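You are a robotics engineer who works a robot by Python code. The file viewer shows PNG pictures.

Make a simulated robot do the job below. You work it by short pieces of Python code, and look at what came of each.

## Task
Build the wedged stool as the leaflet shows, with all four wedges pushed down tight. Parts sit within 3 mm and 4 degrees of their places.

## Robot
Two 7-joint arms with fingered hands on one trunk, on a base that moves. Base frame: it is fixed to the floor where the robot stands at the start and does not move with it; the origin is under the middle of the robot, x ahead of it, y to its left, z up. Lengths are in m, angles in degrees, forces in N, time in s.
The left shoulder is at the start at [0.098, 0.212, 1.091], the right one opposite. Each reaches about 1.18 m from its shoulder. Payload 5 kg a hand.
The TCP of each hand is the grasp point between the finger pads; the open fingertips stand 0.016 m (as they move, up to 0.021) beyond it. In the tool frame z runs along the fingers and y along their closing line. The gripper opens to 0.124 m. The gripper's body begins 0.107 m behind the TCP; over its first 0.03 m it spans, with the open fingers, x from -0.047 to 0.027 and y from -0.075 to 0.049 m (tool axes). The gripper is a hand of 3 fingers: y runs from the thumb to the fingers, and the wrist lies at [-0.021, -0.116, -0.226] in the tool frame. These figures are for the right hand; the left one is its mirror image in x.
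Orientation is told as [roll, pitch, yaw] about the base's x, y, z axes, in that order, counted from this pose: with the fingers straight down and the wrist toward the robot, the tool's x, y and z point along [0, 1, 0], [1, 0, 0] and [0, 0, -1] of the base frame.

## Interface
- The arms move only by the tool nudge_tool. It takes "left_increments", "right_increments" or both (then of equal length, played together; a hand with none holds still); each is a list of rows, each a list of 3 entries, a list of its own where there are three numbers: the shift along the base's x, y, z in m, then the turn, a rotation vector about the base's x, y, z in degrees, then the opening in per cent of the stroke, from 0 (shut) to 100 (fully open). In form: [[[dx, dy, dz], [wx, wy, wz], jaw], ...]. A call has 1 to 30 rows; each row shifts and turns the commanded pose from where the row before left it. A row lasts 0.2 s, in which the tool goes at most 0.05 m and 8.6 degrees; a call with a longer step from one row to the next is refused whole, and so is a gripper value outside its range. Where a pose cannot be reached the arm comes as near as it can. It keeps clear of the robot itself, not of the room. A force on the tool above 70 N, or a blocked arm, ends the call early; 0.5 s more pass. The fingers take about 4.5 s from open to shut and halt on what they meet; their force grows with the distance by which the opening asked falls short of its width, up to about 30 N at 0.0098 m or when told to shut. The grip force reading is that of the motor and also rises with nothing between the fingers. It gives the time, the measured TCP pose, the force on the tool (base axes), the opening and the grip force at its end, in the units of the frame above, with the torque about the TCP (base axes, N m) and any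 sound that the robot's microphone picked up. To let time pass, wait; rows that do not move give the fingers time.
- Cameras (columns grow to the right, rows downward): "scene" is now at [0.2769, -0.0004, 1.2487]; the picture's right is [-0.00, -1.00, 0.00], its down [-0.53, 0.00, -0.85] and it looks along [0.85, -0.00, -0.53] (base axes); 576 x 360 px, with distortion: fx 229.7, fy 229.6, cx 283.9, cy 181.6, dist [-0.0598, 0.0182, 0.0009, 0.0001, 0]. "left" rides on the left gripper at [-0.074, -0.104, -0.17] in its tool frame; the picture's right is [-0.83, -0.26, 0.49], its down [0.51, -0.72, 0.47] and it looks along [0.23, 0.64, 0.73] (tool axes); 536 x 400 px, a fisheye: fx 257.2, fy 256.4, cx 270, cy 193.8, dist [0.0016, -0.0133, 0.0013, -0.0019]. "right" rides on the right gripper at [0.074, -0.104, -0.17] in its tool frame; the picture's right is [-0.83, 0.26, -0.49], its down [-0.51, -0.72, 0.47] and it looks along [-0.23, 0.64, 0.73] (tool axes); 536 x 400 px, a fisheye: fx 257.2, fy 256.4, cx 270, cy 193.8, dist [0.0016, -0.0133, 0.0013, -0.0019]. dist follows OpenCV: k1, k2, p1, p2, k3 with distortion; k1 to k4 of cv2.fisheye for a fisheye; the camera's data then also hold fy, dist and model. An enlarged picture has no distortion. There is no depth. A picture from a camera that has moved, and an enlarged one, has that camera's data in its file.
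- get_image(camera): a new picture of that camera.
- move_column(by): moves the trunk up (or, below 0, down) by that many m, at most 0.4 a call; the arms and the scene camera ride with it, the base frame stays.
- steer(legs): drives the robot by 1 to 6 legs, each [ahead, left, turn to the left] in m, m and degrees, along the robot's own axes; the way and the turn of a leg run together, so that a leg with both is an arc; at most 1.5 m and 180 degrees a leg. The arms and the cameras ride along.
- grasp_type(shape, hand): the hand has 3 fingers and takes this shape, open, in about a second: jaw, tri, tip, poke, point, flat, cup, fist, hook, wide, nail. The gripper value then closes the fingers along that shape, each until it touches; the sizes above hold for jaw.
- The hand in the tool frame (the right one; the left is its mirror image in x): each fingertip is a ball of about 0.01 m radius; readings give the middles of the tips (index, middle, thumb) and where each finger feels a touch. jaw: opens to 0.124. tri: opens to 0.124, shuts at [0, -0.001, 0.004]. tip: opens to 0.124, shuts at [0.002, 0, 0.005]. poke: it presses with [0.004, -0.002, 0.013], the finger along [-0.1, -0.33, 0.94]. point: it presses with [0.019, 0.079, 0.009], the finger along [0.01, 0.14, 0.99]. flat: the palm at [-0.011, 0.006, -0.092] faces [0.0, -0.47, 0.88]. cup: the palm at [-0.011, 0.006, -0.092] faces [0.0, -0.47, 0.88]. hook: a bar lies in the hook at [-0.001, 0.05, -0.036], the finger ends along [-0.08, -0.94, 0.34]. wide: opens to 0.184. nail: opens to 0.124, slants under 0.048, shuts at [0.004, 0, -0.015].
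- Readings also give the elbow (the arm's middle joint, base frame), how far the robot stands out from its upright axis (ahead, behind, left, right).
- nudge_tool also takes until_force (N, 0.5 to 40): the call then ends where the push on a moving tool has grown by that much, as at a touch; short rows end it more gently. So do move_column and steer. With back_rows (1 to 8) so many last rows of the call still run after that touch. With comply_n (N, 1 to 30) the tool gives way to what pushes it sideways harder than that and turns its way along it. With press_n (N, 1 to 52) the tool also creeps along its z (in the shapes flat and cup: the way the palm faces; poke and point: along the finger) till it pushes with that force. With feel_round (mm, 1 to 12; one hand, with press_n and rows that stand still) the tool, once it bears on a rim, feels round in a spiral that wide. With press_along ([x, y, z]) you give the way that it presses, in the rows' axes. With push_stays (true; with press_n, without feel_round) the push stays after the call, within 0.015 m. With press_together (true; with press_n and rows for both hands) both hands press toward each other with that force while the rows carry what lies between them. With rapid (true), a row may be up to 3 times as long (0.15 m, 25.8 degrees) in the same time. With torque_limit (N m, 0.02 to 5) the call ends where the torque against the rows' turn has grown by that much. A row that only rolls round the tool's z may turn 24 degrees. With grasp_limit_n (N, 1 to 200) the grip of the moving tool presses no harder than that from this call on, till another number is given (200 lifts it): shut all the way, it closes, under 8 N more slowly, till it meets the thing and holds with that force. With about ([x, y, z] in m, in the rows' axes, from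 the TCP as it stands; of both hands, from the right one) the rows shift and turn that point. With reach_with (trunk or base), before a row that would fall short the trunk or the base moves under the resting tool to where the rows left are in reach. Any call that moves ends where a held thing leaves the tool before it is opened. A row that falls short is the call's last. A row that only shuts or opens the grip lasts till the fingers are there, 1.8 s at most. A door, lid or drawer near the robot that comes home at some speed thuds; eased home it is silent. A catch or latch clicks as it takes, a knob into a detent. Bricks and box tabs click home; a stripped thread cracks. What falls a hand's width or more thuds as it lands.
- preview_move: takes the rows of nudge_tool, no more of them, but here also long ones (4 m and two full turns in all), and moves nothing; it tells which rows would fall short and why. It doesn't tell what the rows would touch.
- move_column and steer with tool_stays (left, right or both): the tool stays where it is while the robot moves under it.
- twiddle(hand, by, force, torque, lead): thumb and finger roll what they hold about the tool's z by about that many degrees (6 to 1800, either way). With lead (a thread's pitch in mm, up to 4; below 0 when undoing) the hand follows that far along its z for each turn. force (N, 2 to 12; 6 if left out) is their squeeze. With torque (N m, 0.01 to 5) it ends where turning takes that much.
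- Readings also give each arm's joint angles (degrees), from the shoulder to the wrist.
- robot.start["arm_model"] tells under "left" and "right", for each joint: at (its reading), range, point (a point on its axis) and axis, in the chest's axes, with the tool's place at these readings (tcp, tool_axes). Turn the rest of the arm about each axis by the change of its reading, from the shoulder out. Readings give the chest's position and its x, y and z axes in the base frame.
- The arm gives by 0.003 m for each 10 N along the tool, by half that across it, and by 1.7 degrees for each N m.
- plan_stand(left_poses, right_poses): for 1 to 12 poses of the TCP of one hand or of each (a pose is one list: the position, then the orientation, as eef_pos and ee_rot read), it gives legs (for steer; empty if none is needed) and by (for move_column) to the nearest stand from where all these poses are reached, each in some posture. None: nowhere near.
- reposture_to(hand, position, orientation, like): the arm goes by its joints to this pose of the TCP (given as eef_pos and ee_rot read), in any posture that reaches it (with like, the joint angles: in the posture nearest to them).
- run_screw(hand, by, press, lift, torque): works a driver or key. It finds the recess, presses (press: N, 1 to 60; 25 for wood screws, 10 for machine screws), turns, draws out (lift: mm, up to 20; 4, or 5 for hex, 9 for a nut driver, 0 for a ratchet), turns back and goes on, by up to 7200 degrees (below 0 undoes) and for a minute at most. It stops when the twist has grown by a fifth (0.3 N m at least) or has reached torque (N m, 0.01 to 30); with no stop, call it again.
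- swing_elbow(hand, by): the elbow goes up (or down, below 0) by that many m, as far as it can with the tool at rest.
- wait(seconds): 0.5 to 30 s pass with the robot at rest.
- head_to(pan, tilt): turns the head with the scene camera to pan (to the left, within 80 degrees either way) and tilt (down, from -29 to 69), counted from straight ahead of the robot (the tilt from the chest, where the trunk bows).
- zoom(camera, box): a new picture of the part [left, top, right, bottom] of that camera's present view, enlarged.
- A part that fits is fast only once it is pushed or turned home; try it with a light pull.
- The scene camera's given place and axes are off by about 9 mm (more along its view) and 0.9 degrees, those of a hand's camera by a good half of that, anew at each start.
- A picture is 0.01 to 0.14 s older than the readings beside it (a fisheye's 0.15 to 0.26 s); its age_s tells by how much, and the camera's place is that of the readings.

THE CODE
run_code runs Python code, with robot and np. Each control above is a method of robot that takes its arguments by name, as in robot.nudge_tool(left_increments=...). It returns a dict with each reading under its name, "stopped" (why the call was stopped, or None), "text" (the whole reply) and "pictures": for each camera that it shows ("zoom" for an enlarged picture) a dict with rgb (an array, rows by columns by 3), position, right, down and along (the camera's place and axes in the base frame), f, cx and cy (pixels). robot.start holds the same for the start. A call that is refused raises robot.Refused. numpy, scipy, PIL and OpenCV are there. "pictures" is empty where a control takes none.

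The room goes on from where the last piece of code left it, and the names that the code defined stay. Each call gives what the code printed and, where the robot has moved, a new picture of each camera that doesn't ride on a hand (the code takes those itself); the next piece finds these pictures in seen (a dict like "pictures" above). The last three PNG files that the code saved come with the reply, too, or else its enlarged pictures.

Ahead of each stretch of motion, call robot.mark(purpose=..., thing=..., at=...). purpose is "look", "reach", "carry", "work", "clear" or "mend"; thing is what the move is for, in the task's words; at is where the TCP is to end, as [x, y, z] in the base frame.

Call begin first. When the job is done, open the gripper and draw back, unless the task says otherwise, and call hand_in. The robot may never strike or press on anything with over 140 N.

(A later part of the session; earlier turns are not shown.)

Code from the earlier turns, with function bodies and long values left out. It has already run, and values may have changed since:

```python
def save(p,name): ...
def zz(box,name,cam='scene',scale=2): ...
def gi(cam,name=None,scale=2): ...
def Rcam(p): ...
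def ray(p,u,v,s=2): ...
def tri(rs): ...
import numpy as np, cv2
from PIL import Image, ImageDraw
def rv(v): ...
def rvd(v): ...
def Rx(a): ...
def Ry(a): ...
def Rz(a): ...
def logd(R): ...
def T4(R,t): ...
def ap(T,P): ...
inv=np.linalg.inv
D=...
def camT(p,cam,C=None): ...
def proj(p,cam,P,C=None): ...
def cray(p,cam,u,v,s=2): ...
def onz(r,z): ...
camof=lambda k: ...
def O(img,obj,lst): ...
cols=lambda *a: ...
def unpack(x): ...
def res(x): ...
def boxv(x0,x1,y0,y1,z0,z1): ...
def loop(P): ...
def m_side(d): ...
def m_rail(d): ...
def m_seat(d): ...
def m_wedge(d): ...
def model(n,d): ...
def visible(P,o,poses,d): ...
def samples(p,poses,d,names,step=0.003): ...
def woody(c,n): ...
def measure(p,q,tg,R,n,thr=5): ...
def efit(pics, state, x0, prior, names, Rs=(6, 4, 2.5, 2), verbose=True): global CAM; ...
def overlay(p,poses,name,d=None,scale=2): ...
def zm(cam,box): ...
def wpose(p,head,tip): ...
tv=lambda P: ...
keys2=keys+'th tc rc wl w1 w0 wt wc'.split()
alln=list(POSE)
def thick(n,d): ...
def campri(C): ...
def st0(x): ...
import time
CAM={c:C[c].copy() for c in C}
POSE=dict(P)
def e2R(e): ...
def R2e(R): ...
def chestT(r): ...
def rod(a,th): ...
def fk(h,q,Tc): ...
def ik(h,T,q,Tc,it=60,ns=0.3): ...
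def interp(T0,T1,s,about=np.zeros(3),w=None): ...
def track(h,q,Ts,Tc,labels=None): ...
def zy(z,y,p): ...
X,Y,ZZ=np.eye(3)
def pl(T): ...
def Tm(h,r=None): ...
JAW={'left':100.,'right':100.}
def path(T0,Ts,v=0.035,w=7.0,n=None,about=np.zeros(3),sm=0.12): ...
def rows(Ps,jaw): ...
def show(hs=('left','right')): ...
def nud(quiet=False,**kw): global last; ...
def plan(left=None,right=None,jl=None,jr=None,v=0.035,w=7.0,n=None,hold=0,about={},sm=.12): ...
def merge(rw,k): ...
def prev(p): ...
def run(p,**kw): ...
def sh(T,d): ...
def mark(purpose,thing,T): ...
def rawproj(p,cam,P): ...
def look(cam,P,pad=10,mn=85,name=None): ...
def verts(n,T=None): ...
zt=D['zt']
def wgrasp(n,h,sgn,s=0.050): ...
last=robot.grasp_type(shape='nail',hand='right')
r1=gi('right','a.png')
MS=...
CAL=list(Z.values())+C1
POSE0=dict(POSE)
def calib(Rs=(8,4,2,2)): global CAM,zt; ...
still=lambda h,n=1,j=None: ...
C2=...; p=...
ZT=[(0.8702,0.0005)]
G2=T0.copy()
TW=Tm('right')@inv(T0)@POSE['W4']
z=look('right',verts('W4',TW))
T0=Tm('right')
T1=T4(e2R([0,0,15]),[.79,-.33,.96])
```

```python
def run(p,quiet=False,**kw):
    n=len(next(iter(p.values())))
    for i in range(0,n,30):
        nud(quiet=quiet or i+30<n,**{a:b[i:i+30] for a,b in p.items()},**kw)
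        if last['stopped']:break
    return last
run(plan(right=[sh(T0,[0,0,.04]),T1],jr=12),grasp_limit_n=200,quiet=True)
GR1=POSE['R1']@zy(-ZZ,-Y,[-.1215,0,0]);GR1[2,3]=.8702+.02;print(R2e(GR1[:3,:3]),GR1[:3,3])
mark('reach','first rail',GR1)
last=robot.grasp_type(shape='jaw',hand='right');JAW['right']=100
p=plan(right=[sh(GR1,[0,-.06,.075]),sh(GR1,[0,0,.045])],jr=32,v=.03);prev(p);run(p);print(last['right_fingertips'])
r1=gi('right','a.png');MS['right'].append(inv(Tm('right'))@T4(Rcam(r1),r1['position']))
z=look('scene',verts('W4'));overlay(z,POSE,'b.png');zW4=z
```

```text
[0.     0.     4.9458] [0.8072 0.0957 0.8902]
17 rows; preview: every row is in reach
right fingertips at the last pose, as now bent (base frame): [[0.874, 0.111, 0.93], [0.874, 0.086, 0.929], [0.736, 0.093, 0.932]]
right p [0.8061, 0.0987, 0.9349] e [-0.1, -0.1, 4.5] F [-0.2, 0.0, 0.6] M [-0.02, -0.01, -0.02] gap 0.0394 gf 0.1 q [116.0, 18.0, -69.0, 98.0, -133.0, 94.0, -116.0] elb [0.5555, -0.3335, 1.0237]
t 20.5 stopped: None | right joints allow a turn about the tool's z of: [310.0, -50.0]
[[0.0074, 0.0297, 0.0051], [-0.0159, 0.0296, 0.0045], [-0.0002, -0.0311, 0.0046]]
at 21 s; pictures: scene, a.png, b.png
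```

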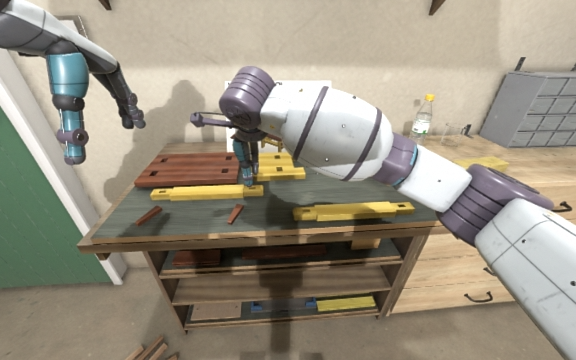

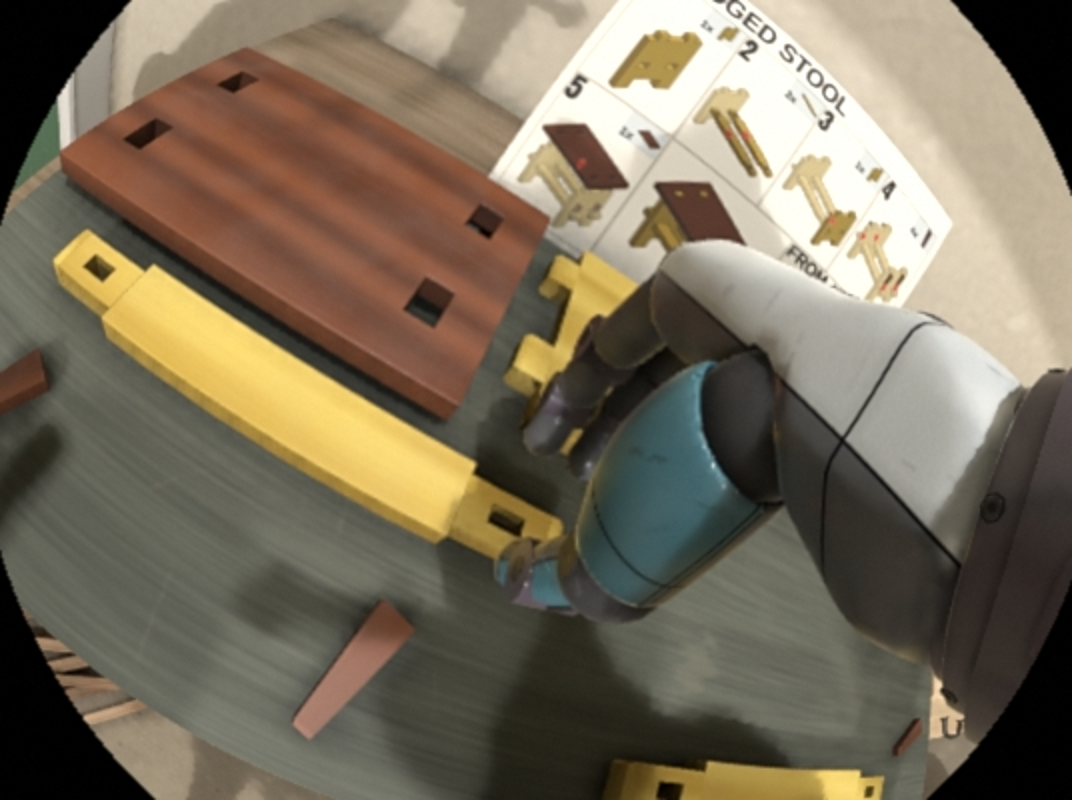

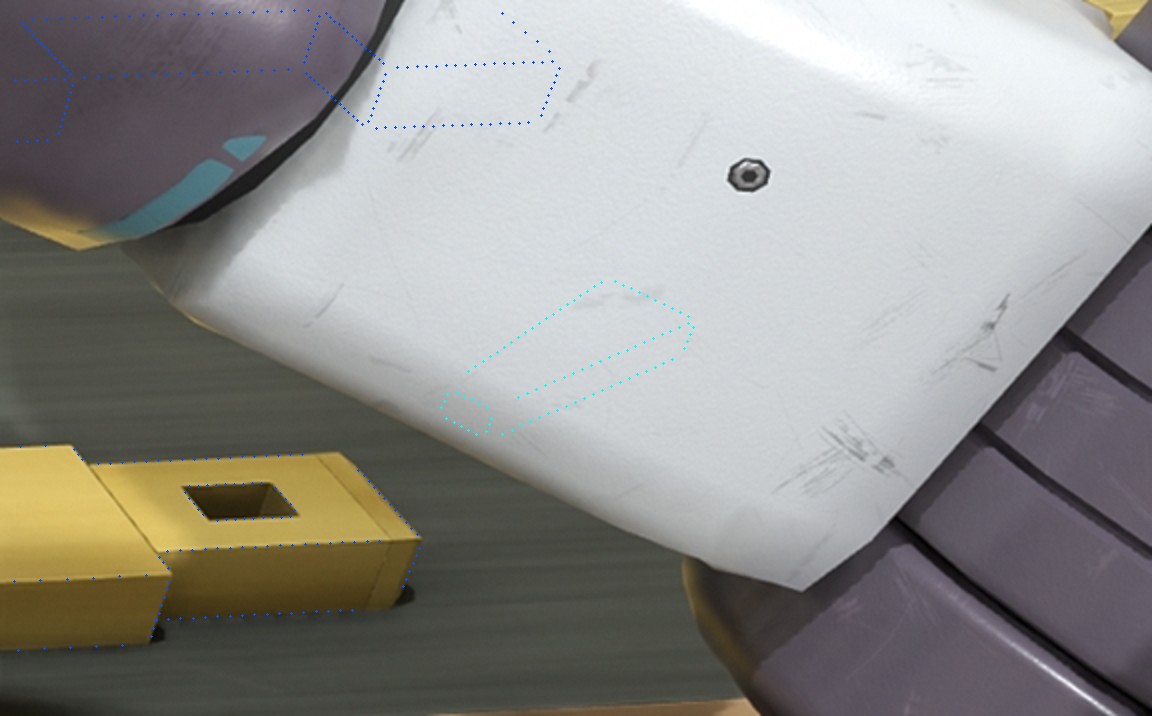

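```python
C3=[zm('right',[25,20,280,215]),zm('right',[20,105,120,190]),zm('right',[180,200,270,290]),zm('right',[135,290,215,375]),zm('right',[290,345,470,400])]
for p in C3:p['objs']=[n for n in alln if n!='W4']
CAL=CAL+C2+C3
calib((8,4,2,2))
overlay(C3[0],POSE,'a.png');overlay(C3[2],POSE,'b.png');overlay(C3[4],POSE,'c.png')
print(MS['right'][-1])
```

```text
fit: s/A n39 0.21 s/R1 n205 0.39 s/S n333 0.19 s/W2 n16 0.25 s/A n325 0.16 s/R1 n89 0.26 s/S n39 0.18 s/W3 n74 0.21 s/B n370 0.16 s/W4 n70 0.17 s/R1 n148 0.19 s/S n101 0.42 s/W1 n68 0.18 s/A n80 0.21 s/R1 n138 0.19 s/R2 n76 0.15 s/S n24 0.27 s/W2 n68 0.23 s/A n48 0.10 s/B n149 0.11 s/R2 n276 0.18 s/W3 n12 0.29 s/W4 n70 0.11 l/A n399 0.12 l/R1 n82 0.11 l/S n97 0.10 l/W3 n59 0.27 l/A n177 0.10 l/R1 n258 0.16 l/S n206 0.11 l/W1 n50 0.28 l/W2 n70 0.05 l/A n196 0.14 l/R1 n98 0.26 l/S n206 0.12 r/A n388 0.20 r/R1 n87 0.17 r/S n130 0.51 r/W3 n73 0.17 r/A n50 0.09 r/R1 n10 0.22 r/R2 n256 0.10 r/W3 n21 0.13 r/W4 n68 0.15 r/B n327 0.28 r/R2 n60 0.10 r/W3 n52 0.23 r/W4 n70 0.25 l/R1 n67 0.27 l/W1 n66 0.25 l/R1 n35 0.15 l/W2 n51 0.13 l/A n12 0.15 l/B n375 0.09 l/R2 n113 0.34 l/W3 n73 0.13 l/W4 n68 0.08 l/A n391 0.17 l/B n377 0.11 l/R1 n68 0.28 l/R2 n270 0.16 l/S n80 0.07 l/W3 n73 0.13 l/W4 n69 0.13 r/A n388 0.22 r/R1 n276 0.17 r/S n358 0.18 r/W1 n61 0.21 r/W2 n69 0.10 r/W3 n72 0.19 r/A n203 0.19 r/R1 n170 0.12 r/S n358 0.19 r/W1 n60 0.21 r/A n380 0.26 r/R1 n14 0.30 r/S n130 0.56 r/W3 n65 0.16 r/A n86 0.24 r/W3 n65 0.40 r/W4 n23 1.63 r/R2 n165 1.18 r/W4 n35 0.29 r/B n173 0.40 r/A n158 0.31 r/R1 n264 0.20 r/S n347 0.40 r/W2 n52 0.36 r/A n267 0.78 r/S n86 1.16 r/W3 n47 1.59 r/R2 n60 1.53 r/A n153 0.68 r/R1 n136 0.16 r/S n369 0.35 r/W1 n50 0.16 r/R1 n117 0.13 r/S n101 0.21 r/W1 n19 0.43 r/A n11 1.62 r/R1 n80 0.61 r/W2 n40 0.29 r/R2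 n194 0.90
{'W': 170.8, 'H': 170.6, 'T': 17.5, 'hy': 45.2, 'hz': 79.3, 'hw': 29.0, 'hh': 19.1, 'nw': 40.1, 'nh': 30.0, 'ty': 45.2, 'tw': 30.5, 'L': 157.8, 'Ls': 101.0, 'Wr': 42.1, 'Tr': 17.5, 'Wt': 28.3, 's0': 116.6, 's1': 135.6, 'ws': 10.8, 'rcl': 7.8, 'SL': 150.5, 'SW': 95.4, 'ST': 17.0, 'sx': 110.5, 'sy': 45.1, 'shx': 19.7, 'shy': 30.8, 'zt': 870.3, 'th': 20.3, 'tc': 1.7, 'rc': 1.8, 'wl': 70.6, 'w1': 20.1, 'w0': 10.1, 'wt': 9.9, 'wc': 1.4}
scene [ -0.2533   6.5579 -10.5864] [ 0.1839 -0.3598 -0.6981]
left [-6.168   2.1895  0.0227] [-0.7348  0.637   0.229 ]
right [ 3.626   3.1788 -0.1934] [ 0.4111 -0.2144 -0.1204]
sd [0.2031 0.2496 0.1954 0.1954 0.1746 0.09   0.2323 0.1914 0.2213 0.218  0.2372 0.1464 0.1528 0.1652 0.2037 0.1643 0.1136 0.0911]
A [ 0.9787 -0.0567  0.879 ] [ 3.7974 -0.0551 -0.9411]
B [ 0.8938 -0.3708  0.8874] [ 3.1559 -1.8351 -0.5154]
R1 [0.7988 0.2181 0.879 ] [ 2.0628  1.3445 -1.0276]
R2 [ 0.7224 -0.1799  0.879 ] [ 2.5295 -1.2585 -1.0276]
S [0.925  0.3006 0.8913] [ 2.5898  2.0693 -0.6876]
W1 [0.731  0.3292 0.8752] [ 1.4795  1.7536 -1.0065]
W2 [0.7445 0.117  0.8752] [ 1.9315  0.5884 -1.0065]
W3 [ 0.9704 -0.085   0.8752] [ 3.85   -0.2761 -1.0065]
W4 [ 0.8841 -0.2475  0.8752] [ 3.6325 -1.4979 -1.0065]
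[[-0.8306 -0.5069 -0.2308  0.0732]
 [ 0.2628 -0.722   0.6401 -0.1023]
 [-0.491   0.471   0.7328 -0.171 ]
 [ 0.      0.      0.      1.    ]]
at 21 s; pictures: a.png, b.png, c.png
```

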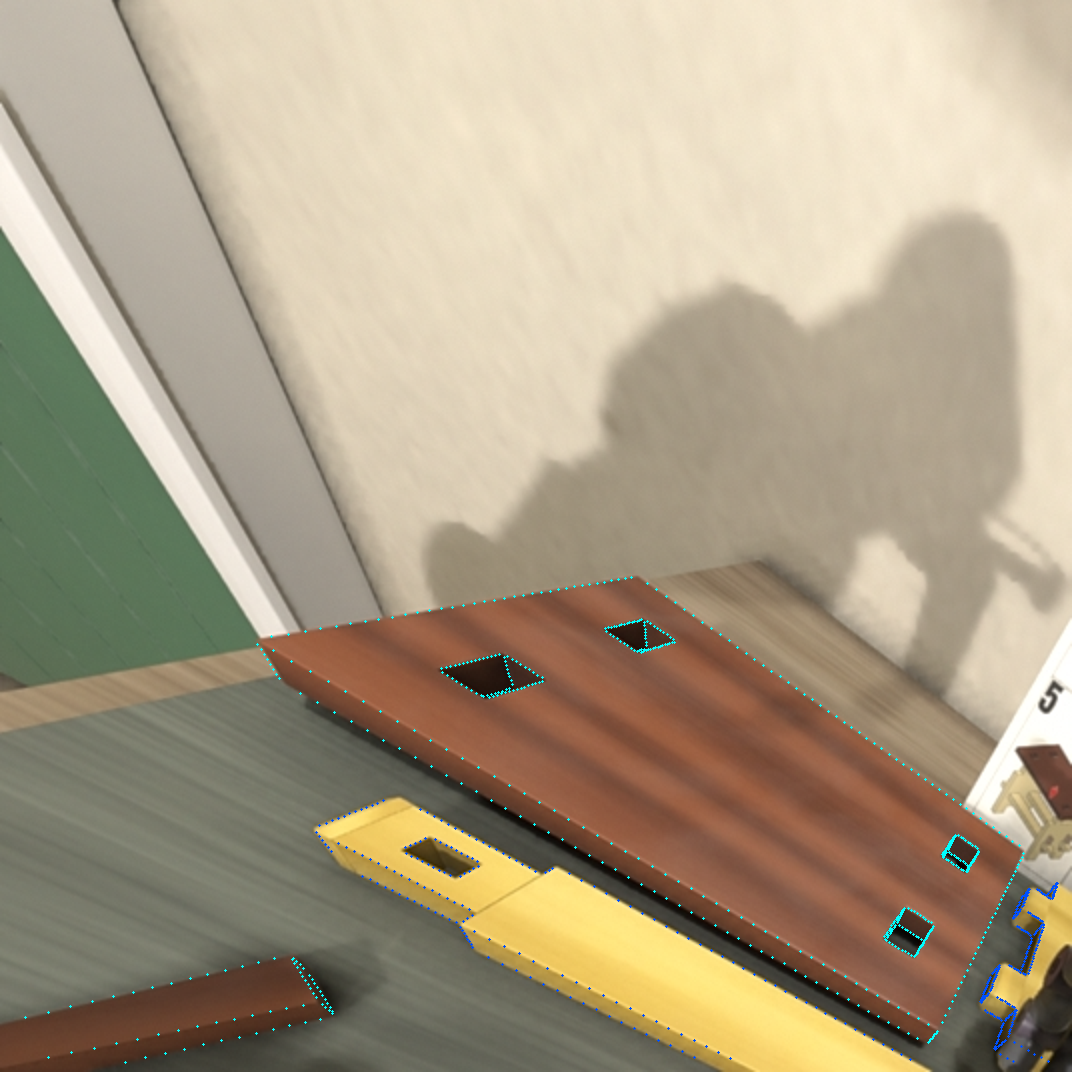

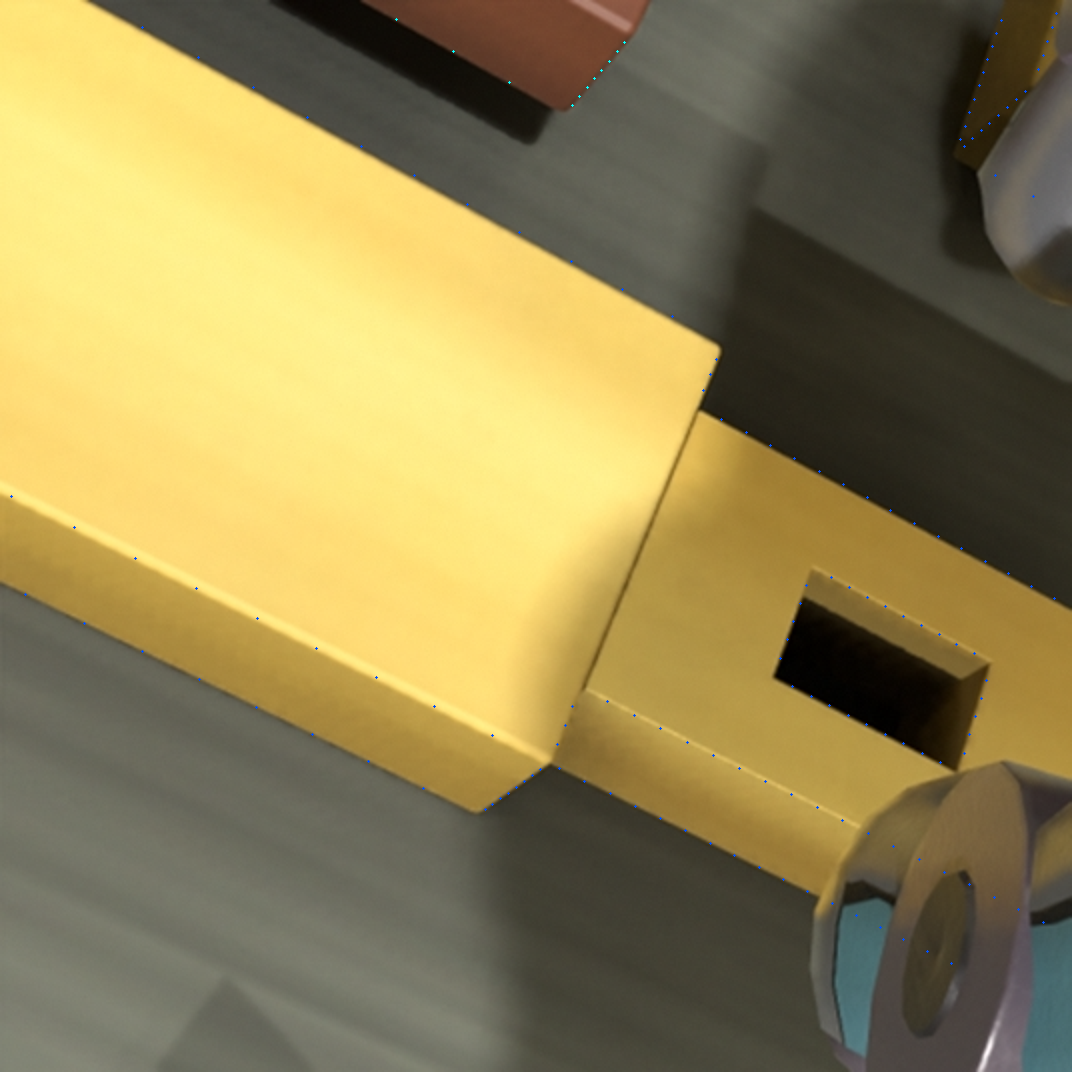

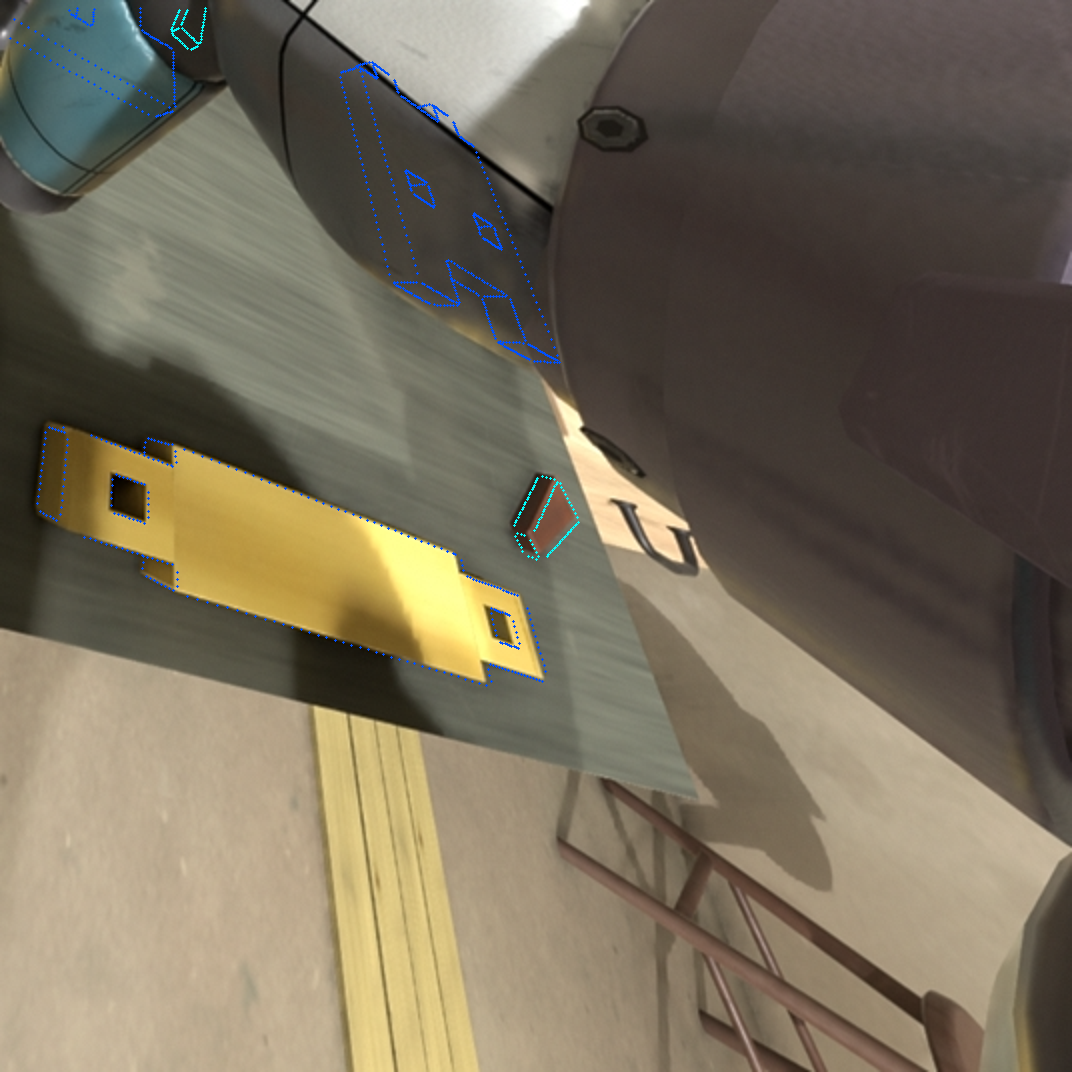

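```python
def stn(p):
    if 'st' not in p: p['st']=(p['cam'],)+tuple(np.round(p['position'],4).tolist())
    return p['st']
def dT(c): return T4(rv(c[3:6]),c[:3])
def camT(p,cam,C=None):
    C=C or CAM
    if 'T0' not in p: p['T0']=T4(Rcam(p),p['position']);p['cam']=cam
    T=p['T0']@dT(C[cam]);s=stn(p)
    return T@dT(C[s]) if s in C else T
def proj(p,cam,P,C=None):
    q=ap(inv(camT(p,cam,C)),P);f=p['f']*(1+(C or CAM).get('f'+cam,0))
    return np.stack([q[...,0]/q[...,2]*f+p['cx'],q[...,1]/q[...,2]*f+p['cy']],-1)
CN=('scene','left','right')
def stpri(c,cam): 
    k=0.5 if cam=='scene' else 1
    return np.r_[c[:3]/(.0008*k),c[3:]/np.radians(.12*k)]
def calib(Rs=(8,4,2,2)):
    global CAM,zt
    S=sorted({stn(p) for p in CAL});nk=len(keys2)
    def st(x):
        d=dict(D);d.update(zip(keys2,x[:nk]));i=nk
        C={c:x[i+6*j:i+6*j+6] for j,c in enumerate(CN)};i+=18
        for c in CN: C['f'+c]=x[i];i+=1
        for s in S: C[s]=x[i:i+6];i+=6
        P={}
        for n in alln:
            a=x[i:i+3];i+=3;T=POSE0[n];P[n]=T4(rv([0,0,a[2]])@T[:3,:3],[T[0,3]+a[0],T[1,3]+a[1],d['zt']+thick(n,d)/2])
            if n in 'BS': P[n][2,3]+=x[i];i+=1
        return d,C,(lambda p:P if p is None else {n:P[n] for n in p['objs']})
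    x0=np.r_[[D[k] for k in keys2],np.concatenate([CAM[c] for c in CN]),[CAM.get('f'+c,0) for c in CN],np.concatenate([CAM.get(s,np.zeros(6)) for s in S]),np.concatenate([[0,0,0]+([POSE0[n][2,3]-D['zt']-thick(n,D)/2] if n in 'BS' else []) for n in alln])]
    def pri(x):
        d,C,_=st(x);return np.r_[campri(C)*3,(x-x0)[:nk]/0.01,[(d['zt']-z)/s*3 for z,s in ZT],[C['f'+c]/.005*3 for c in CN],np.concatenate([stpri(C[s],s[0]) for s in S])*3]
    x=efit(CAL,st,x0,pri,alln,Rs=Rs)
    d,C,pf=st(x);print({k:round(float(d[k])*1000,1) for k in keys2})
    for c in list(CN)+S:print(c,(C[c][:3]*1000).round(1),np.degrees(C[c][3:]).round(2))
    print([C['f'+c] for c in CN])
    P=pf(None)
    for n in P:
        print(n,P[n][:3,3],((P[n][:3,3]-POSE0[n][:3,3])*1000).round(1))
        if n in POSE and POSE[n] is POSE0[n]: POSE[n]=P[n]
        POSE0[n]=P[n]
    D.update({k:float(d[k]) for k in keys2});CAM={**CAM,**{c:np.copy(C[c]) for c in C}};zt=D['zt']
t=time.time();calib((6,3,2));print(time.time()-t)
```

```text
fit: s/A n40 0.11 s/R1 n205 0.34 s/S n333 0.25 s/W2 n16 0.30 s/A n322 0.14 s/R1 n89 0.17 s/S n39 0.27 s/W3 n74 0.10 s/B n367 0.14 s/W4 n70 0.13 s/R1 n148 0.17 s/S n101 0.24 s/W1 n68 0.16 s/A n80 0.18 s/R1 n138 0.17 s/R2 n76 0.15 s/S n25 0.44 s/W2 n68 0.11 s/A n47 0.09 s/B n146 0.11 s/R2 n276 0.24 s/W3 n12 0.24 s/W4 n70 0.09 l/A n397 0.12 l/R1 n82 0.07 l/S n97 0.12 l/W3 n59 0.25 l/A n177 0.09 l/R1 n258 0.14 l/S n205 0.13 l/W1 n50 0.24 l/W2 n69 0.04 l/A n195 0.13 l/R1 n98 0.25 l/S n206 0.14 r/A n385 0.14 r/R1 n87 0.11 r/S n130 0.15 r/W3 n74 0.32 r/A n50 0.08 r/R1 n10 0.14 r/R2 n256 0.10 r/W3 n21 0.09 r/W4 n68 0.10 r/B n324 0.13 r/R2 n60 0.10 r/W3 n53 0.13 r/W4 n70 0.12 l/R1 n67 0.26 l/W1 n67 0.23 l/R1 n35 0.19 l/W2 n51 0.18 l/A n11 0.18 l/B n373 0.08 l/R2 n113 0.14 l/W3 n73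 0.12 l/W4 n67 0.09 l/A n388 0.18 l/B n374 0.08 l/R1 n68 0.27 l/R2 n270 0.11 l/S n80 0.10 l/W3 n73 0.14 l/W4 n68 0.16 r/A n385 0.22 r/R1 n276 0.20 r/S n362 0.13 r/W1 n61 0.11 r/W2 n69 0.26 r/W3 n72 0.18 r/A n203 0.18 r/R1 n170 0.16 r/S n359 0.14 r/W1 n61 0.10 r/A n377 0.16 r/R1 n13 0.18 r/S n130 0.15 r/W3 n65 0.11 r/A n85 0.20 r/W3 n65 0.13 r/W4 n28 0.24 r/R2 n210 0.10 r/W4 n34 0.14 r/B n170 0.12 r/A n158 0.19 r/R1 n261 0.12 r/S n347 0.15 r/W2 n52 0.14 r/A n370 0.14 r/S n123 0.18 r/W3 n66 0.16 r/R2 n107 0.08 r/A n152 0.48 r/R1 n136 0.16 r/S n369 0.21 r/W1 n50 0.24 r/R1 n117 0.15 r/S n101 0.09 r/W1 n18 0.27 r/A n11 0.08 r/R1 n79 0.30 r/W2 n42 0.14 r/R2 n207 0.11
{'W': 170.6, 'H': 170.2, 'T': 17.5, 'hy': 45.1, 'hz': 79.1, 'hw': 28.9, 'hh': 19.1, 'nw': 40.1, 'nh': 30.0, 'ty': 45.1, 'tw': 30.4, 'L': 157.5, 'Ls': 100.9, 'Wr': 42.0, 'Tr': 17.5, 'Wt': 28.3, 's0': 116.4, 's1': 135.4, 'ws': 10.9, 'rcl': 7.8, 'SL': 150.3, 'SW': 95.2, 'ST': 17.0, 'sx': 110.3, 'sy': 45.1, 'shx': 19.6, 'shy': 30.7, 'zt': 870.2, 'th': 20.2, 'tc': 1.6, 'rc': 1.8, 'wl': 70.5, 'w1': 20.1, 'w0': 10.1, 'wt': 9.9, 'wc': 1.4}
scene [ 0.   6.  -9.1] [ 0.19 -0.31 -0.67]
left [-5.   0.4  1.3] [-0.61  0.55  0.22]
right [3.9 2.  1. ] [ 0.3  -0.12 -0.14]
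('left', 0.5004, 0.2059, 1.2947) [-0.3  0.   0.1] [-0.1   0.09  0.03]
('right', 0.5067, -0.2524, 1.3595) [-0.3 -0.   0.1] [ 0.04 -0.02  0.06]
('right', 0.6981, 0.1639, 1.1056) [ 0.5 -0.1 -0.1] [-0.03  0.11 -0.04]
('right', 0.7341, -0.1712, 1.1121) [0.5 0.3 0.8] [ 0.01 -0.04 -0.03]
('right', 0.7401, -0.1759, 1.0357) [-0.5 -0.1 -0.7] [ 0.03 -0.06 -0.01]
('scene', 0.2769, -0.0004, 1.2487) [-0.  0. -0.] [ 0.   -0.   -0.01]
[np.float64(0.0017002843273940097), np.float64(0.000879621989068353), np.float64(-0.0008428859775502167)]
A [ 0.98   -0.0575  0.8789] [ 1.3 -0.8 -0.1]
B [ 0.8956 -0.3714  0.887 ] [ 1.8 -0.6 -0.4]
R1 [0.8006 0.2168 0.8789] [ 1.8 -1.3 -0.1]
R2 [ 0.7238 -0.1804  0.8789] [ 1.4 -0.5 -0.1]
S [0.9268 0.2992 0.891 ] [ 1.8 -1.5 -0.3]
W1 [0.7329 0.3278 0.8751] [ 1.9 -1.4 -0.1]
W2 [0.7463 0.1159 0.8751] [ 1.8 -1.1 -0.1]
W3 [ 0.9716 -0.0858  0.8751] [ 1.2 -0.8 -0.1]
W4 [ 0.8852 -0.248   0.8751] [ 1.1 -0.5 -0.1]
26.34377694129944
at 21 s; pictures: none, as the robot has not moved
```

```python
GR1=POSE['R1']@zy(-ZZ,-Y,[-.1215,0,0]);GR1[2,3]=zt+.0148
mark('reach','first rail',GR1)
run(plan(right=[sh(GR1,[0,0,.025]),GR1],v=.02))
if abs(last['right_contact_force'][2])<6:
    nud(right_increments=still('right',2,0));print(last['right_fingertips'])
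z=look('scene',ap(POSE['R1'],[[-.16,0,0],[-.05,0,.06]]),name='a.png');z=look('right',ap(POSE['R1'],[[-.15,0,0],[-.08,0,0]]),name='b.png')
```

```text
right p [0.8118, 0.094, 0.8869] e [0.2, 0.2, 5.1] F [0.6, 1.1, 2.3] M [0.09, -0.07, -0.03] gap 0.0398 gf 0.0 q [112.0, 19.0, -70.0, 97.0, -135.0, 91.0, -116.0] elb [0.5522, -0.338, 0.9952]
t 21.8 stopped: None | right_touch: [[0.013, 0.0313, 0.0163], -, -] | right joints allow a turn about the tool's z of: [310.0, -50.0]
right p [0.8119, 0.0944, 0.8866] e [0.3, 0.1, 5.2] F [-0.8, 0.8, 4.0] M [0.05, 0.03, 0.05] gap 0.0204 gf 30.1 q [112.0, 19.0, -70.0, 97.0, -136.0, 91.0, -116.0] elb [0.5487, -0.3382, 0.9946]
t 23.4 stopped: None | left_mean force: [-0.12, 0.06, -0.02] | right_mean force: [0.23, 0.07, 4.04] | right_touch: [[0.0078, 0.013, 0.0054], [-0.0157, 0.0127, 0.0041], [-0.0006, -0.0154, 0.0039]] | right joints allow a turn about the tool's z of: [310.0, -50.0]
[[0.007, 0.0195, 0.0045], [-0.0169, 0.0207, 0.0039], [0.0004, -0.0233, 0.0033]]
at 23 s; pictures: scene, a.png, b.png
```

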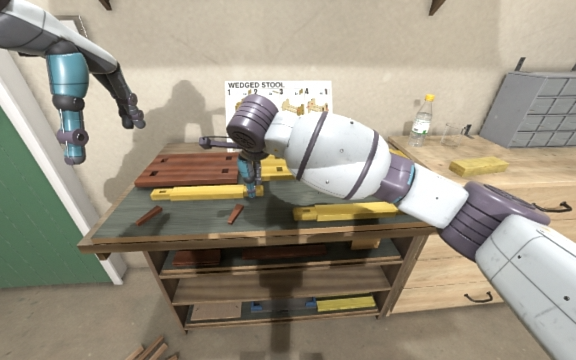

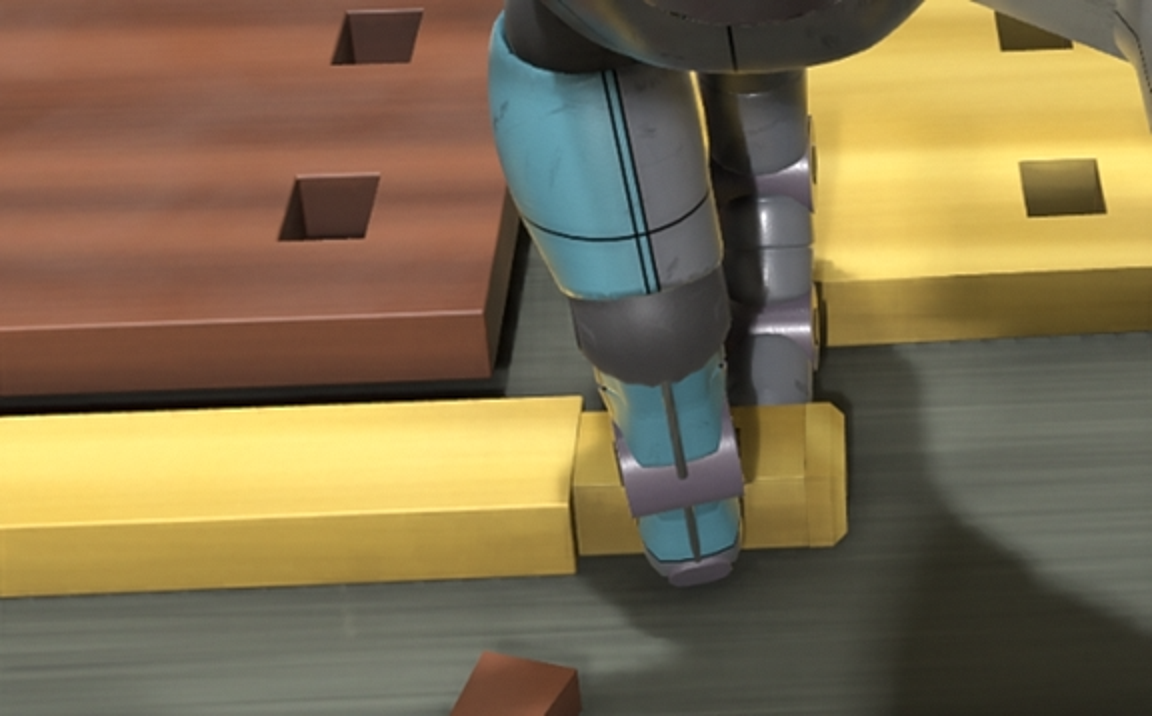

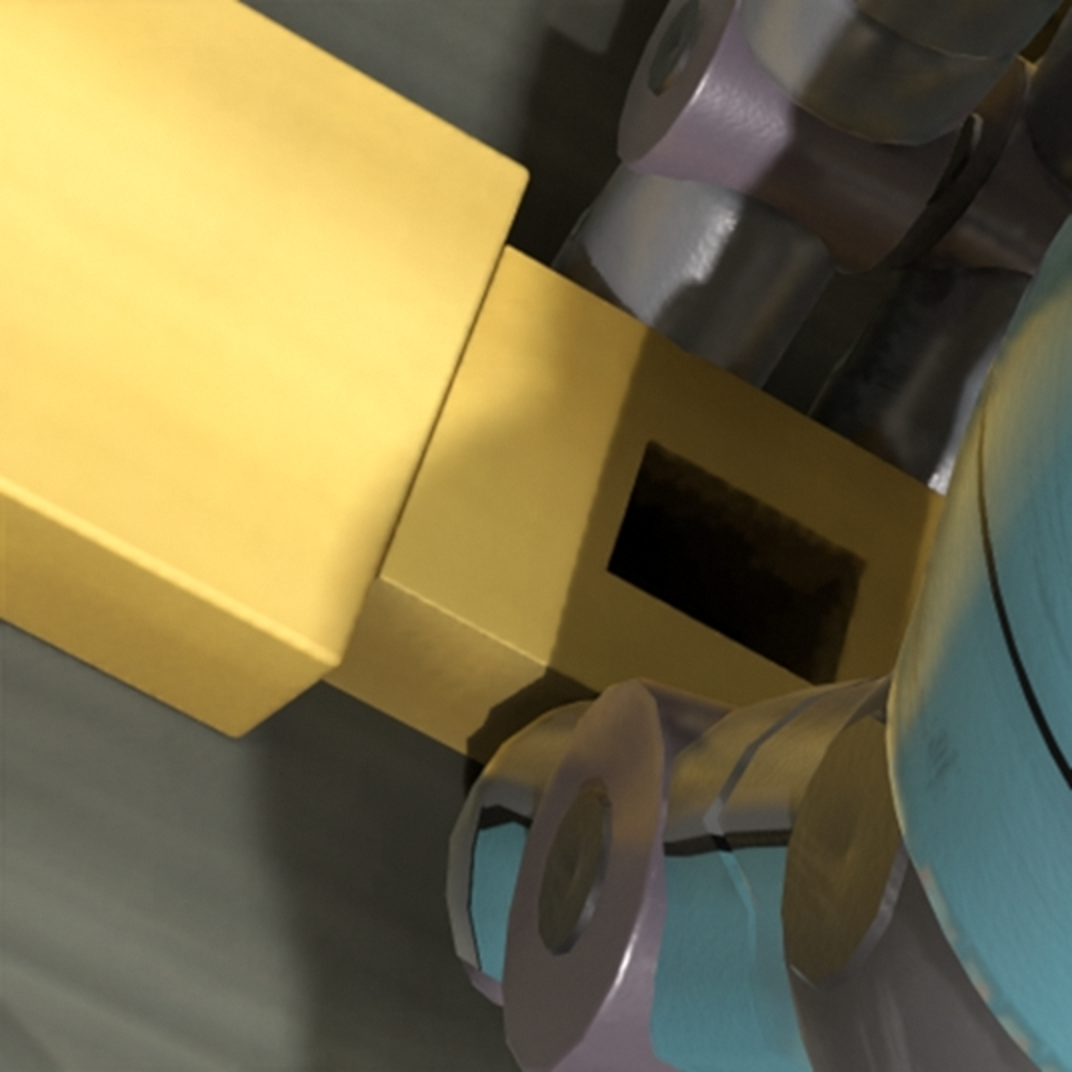

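```python
def cen(n): return {'A':np.array([0,0,.09]),'B':np.array([0,0,.09]),'W':np.array([0,0,-.035])}.get(n[0],np.zeros(3))
def pfit(pics,free,fixed=(),flat=(),Rs=(16,8,4,2,2),sp=.01,sr=5,verbose=True,occl=None):
    """6-DOF fit of the free parts (flat ones: x, y, yaw only); fixed parts tie down the viewpoints' errors."""
    global CAM
    pics=[p for p in pics if p is not None];S=sorted({stn(p) for p in pics});P0={n:POSE[n].copy() for n in (occl or POSE)};nf=len(free)
    def st(x):
        C=dict(CAM);P=dict(P0)
        for j,n in enumerate(free):
            a=x[6*j:6*j+6]*([1,1,0,0,0,1] if n in flat else 1);c=ap(P0[n],cen(n));R=rv(a[3:]);P[n]=T4(R,c-R@c+a[:3])@P0[n]
        for j,s in enumerate(S): C[s]=x[6*(nf+j):6*(nf+j)+6]
        return D,C,(lambda p:P)
    def pri(x): return np.r_[x[:6*nf]/np.tile([sp]*3+[np.radians(sr)]*3,nf),np.concatenate([stpri(x[6*(nf+j):6*(nf+j)+6],s[0])*3 for j,s in enumerate(S)])]
    x=efit(pics,st,np.zeros(6*(nf+len(S))),pri,list(free)+list(fixed),Rs=Rs,verbose=verbose);_,C,pf=st(x);P=pf(None);CAM=C
    for j,n in enumerate(free):
        POSE[n]=P[n];print(n,'moved mm',(x[6*j:6*j+3]*1000).round(1),'deg',np.degrees(x[6*j+3:6*j+6]).round(2),'sd',(efit.sd[6*j:6*j+3]*1000).round(1),np.degrees(efit.sd[6*j+3:6*j+6]).round(2))
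    if verbose:
        for s in S: print('  st',s[0],(C[s][:3]*1000).round(1),np.degrees(C[s][3:]).round(2))
HELD={}
def hold(n,h): HELD[n]=(h,inv(Tm(h))@POSE[n])
def upd():
    for n,(h,T) in HELD.items(): POSE[n]=Tm(h)@T
def montage(pics,name,ov=True,scale=1,poses=None):
    ims=[overlay(p,poses or POSE,None,scale=2) if ov else Image.fromarray(p['rgb']) for p in pics if p is not None]
    ims=[im.resize((720,int(im.height*720/im.width)),Image.LANCZOS) for im in ims];rowsn=[ims[i:i+2] for i in range(0,len(ims),2)];H=[max(i.height for i in r) for r in rowsn]
    M=Image.new('RGB',(720*min(2,len(ims)),sum(H)))
    for i,r in enumerate(rowsn):
        for j,im in enumerate(r):M.paste(im,(720*j,sum(H[:i])))
    M.save(name)
hold('R1','right');T0=Tm('right')
mark('carry','first rail',np.array([.84,-.36,.97]))
run(plan(right=sh(T0,[-.004,0,.03]),v=.01,hold=5));upd();print(last['right_fingertips'])
pics=[look('scene',verts('R1')),look('left',verts('R1')),zm('right',[20,105,150,230])]
pfit(pics,['R1'],['S','W1','W2']);montage(pics,'a.png')
```

```text
right p [0.8065, 0.0958, 0.9137] e [0.2, 0.1, 5.1] F [-0.2, 0.3, -1.3] M [-0.13, -0.01, -0.01] gap 0.0203 gf 30.6 q [114.0, 19.0, -69.0, 98.0, -134.0, 93.0, -116.0] elb [0.5505, -0.3387, 1.0112]
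t 25.6 stopped: None | left_mean force: [-0.09, -0.06, -0.13] | right_mean force: [0.04, 0.09, -1.01] | right_touch: [[0.0071, 0.013, 0.0055], [-0.0155, 0.0125, 0.004], [-0.0001, -0.0162, 0.0027]] | right joints allow a turn about the tool's z of: [310.0, -50.0]
[[0.007, 0.0195, 0.0045], [-0.016, 0.019, 0.0034], [0.0001, -0.0225, 0.0038]]
fit: s/R1 n235 0.25 s/S n265 0.15 s/W1 n65 0.11 s/W2 n69 0.10 l/R1 n222 0.16 l/S n200 0.12 l/W1 n46 0.12 l/W2 n66 0.08 r/R1 n127 0.16 r/S n43 0.13 r/W1 n10 0.55
R1 moved mm [ 1.3 -2.  -5.6] deg [-3.19 -0.93 -0.81] sd [0.1 0.1 0.1] [0.05 0.11 0.04]
  st left [0.1 0.2 0.1] [-0.1   0.04  0.02]
  st right [-0.1 -0.6  0.2] [ 0.05 -0.01  0.  ]
  st scene [ 0.1  0.1 -0.1] [ 0.01 -0.   -0.01]
at 26 s; pictures: scene, a.png
```

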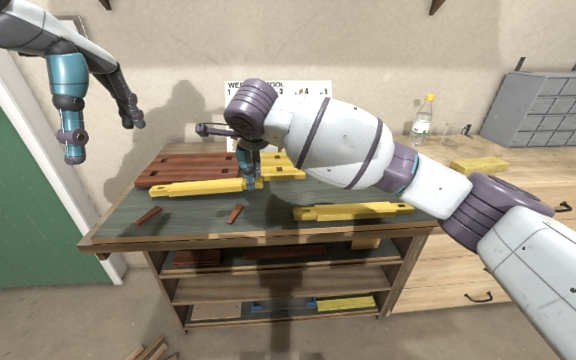

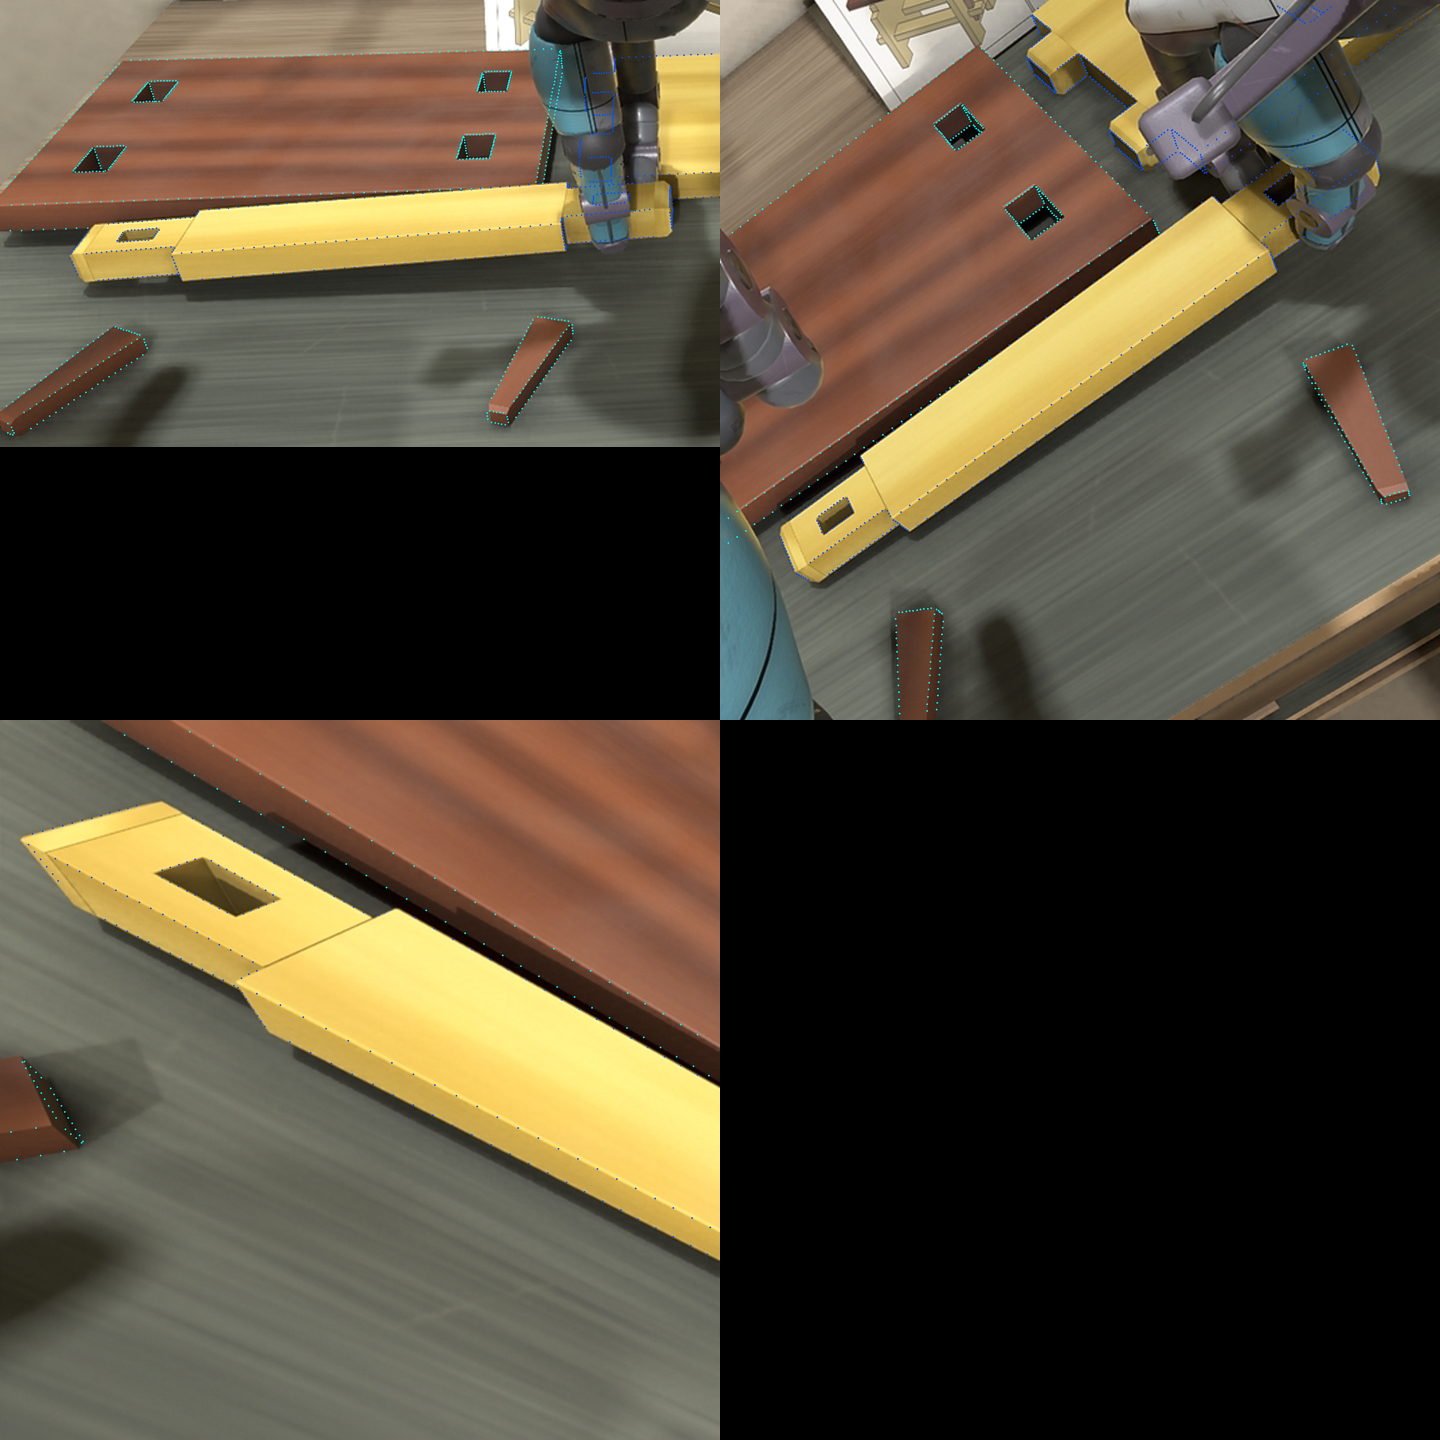

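```python
hold('R1','right');YAW=4.95
def tool_for(n,T): return T@inv(HELD[n][1])
print('seat end in A frame',ap(inv(POSE['A'])@POSE['S'],[[-.15,-.06,0],[-.15,0,0]]))
TR=tool_for('R1',T4(Rz(90+YAW),[.845,-.26,zt+.075]))
GA=POSE['A']@zy(-X,-ZZ,[0,-.002,.100]);print(GA[:3,3],R2e(GA[:3,:3]))
mark('reach','first side',GA)
last=robot.grasp_type(shape='wide',hand='left');JAW['left']=100;print(last['left_fingertips'])
T0=Tm('right')
p=plan(right=[sh(T0,[-.004,-.03,.045]),TR],left=[interp(Tm('left'),sh(GA,[0,0,.16]),.6),sh(GA,[0,0,.06])],jl=84,v=.028);prev(p);run(p);upd();print(last['left_fingertips'])
pics=[look('scene',verts('R1')),zm('right',[20,105,150,230]),look('right',verts('W3'))]
pfit(pics,['R1'],['A','R2','W3']);montage(pics,'a.png');l1=gi('left','b.png');MS['left'].append(inv(Tm('left'))@T4(Rcam(l1),l1['position']))
z=look('scene',ap(Tm('left'),[[0,.11,.07],[0,-.11,-.12]]),name='c.png')
```

```text
seat end in A frame [[ 0.012   0.0431  0.2091]
 [ 0.012  -0.0169  0.2104]]
[0.9669 0.0416 0.8789] [  0.       0.     -83.6605]
[[-0.0094, 0.0995, -0.0164], [0.0154, 0.1014, -0.0172], [0.0009, -0.1022, -0.0178]]
21 rows; preview: every row is in reach
left fingertips at the last pose, as now bent (base frame): [[0.968, -0.059, 0.957], [0.994, -0.058, 0.957], [0.955, 0.144, 0.958]]
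right fingertips at the last pose, as now bent (base frame): [[0.876, -0.372, 0.948], [0.878, -0.395, 0.948], [0.835, -0.384, 0.95]]
left p [0.9658, 0.0427, 0.9404] e [0.1, 0.1, -83.7] F [-0.2, -0.1, -0.1] M [-0.02, -0.01, -0.02] gap 0.1545 gf 0.1 q [117.0, 12.0, -49.0, 44.0, 86.0, -90.0, -57.0] elb [0.5695, 0.2881, 1.0449]
right p [0.8574, -0.3806, 0.9528] e [3.5, 0.8, 6.0] F [-0.6, 0.0, -0.7] M [-0.11, -0.04, 0.01] gap 0.0198 gf 30.0 q [108.0, 58.0, -55.0, 92.0, -110.0, 76.0, -156.0] elb [0.3685, -0.5998, 1.0269]
t 31.3 stopped: None | right_touch: [[0.0089, 0.0123, 0.005], [-0.0153, 0.0126, 0.005], [-0.0022, -0.0152, 0.0025]] | left joints allow a turn about the tool's z of: [20.0, -180.0] | right joints allow a turn about the tool's z of: [170.0, -10.0]
[[-0.0089, 0.0855, -0.0058], [0.016, 0.0882, -0.0054], [-0.0001, -0.0875, -0.0071]]
fit: s/R1 n247 0.28 s/R2 n56 0.10 s/W3 n43 0.11 r/R1 n49 0.74 r/A n192 0.20 r/R2 n10 0.88 r/W3 n74 0.16 r/A n161 0.16 r/W3 n67 0.23
R1 moved mm [ 3.4 -4.1 -3.8] deg [-0.07 -0.5   1.42] sd [0.2 0.1 0.1] [0.05 0.17 0.07]
  st right [-0.4  0.   0.9] [-0.04  0.03 -0.05]
  st scene [0. 0. 0.] [-0.    0.01  0.02]
at 31 s; pictures: scene, a.png, b.png, c.png
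```

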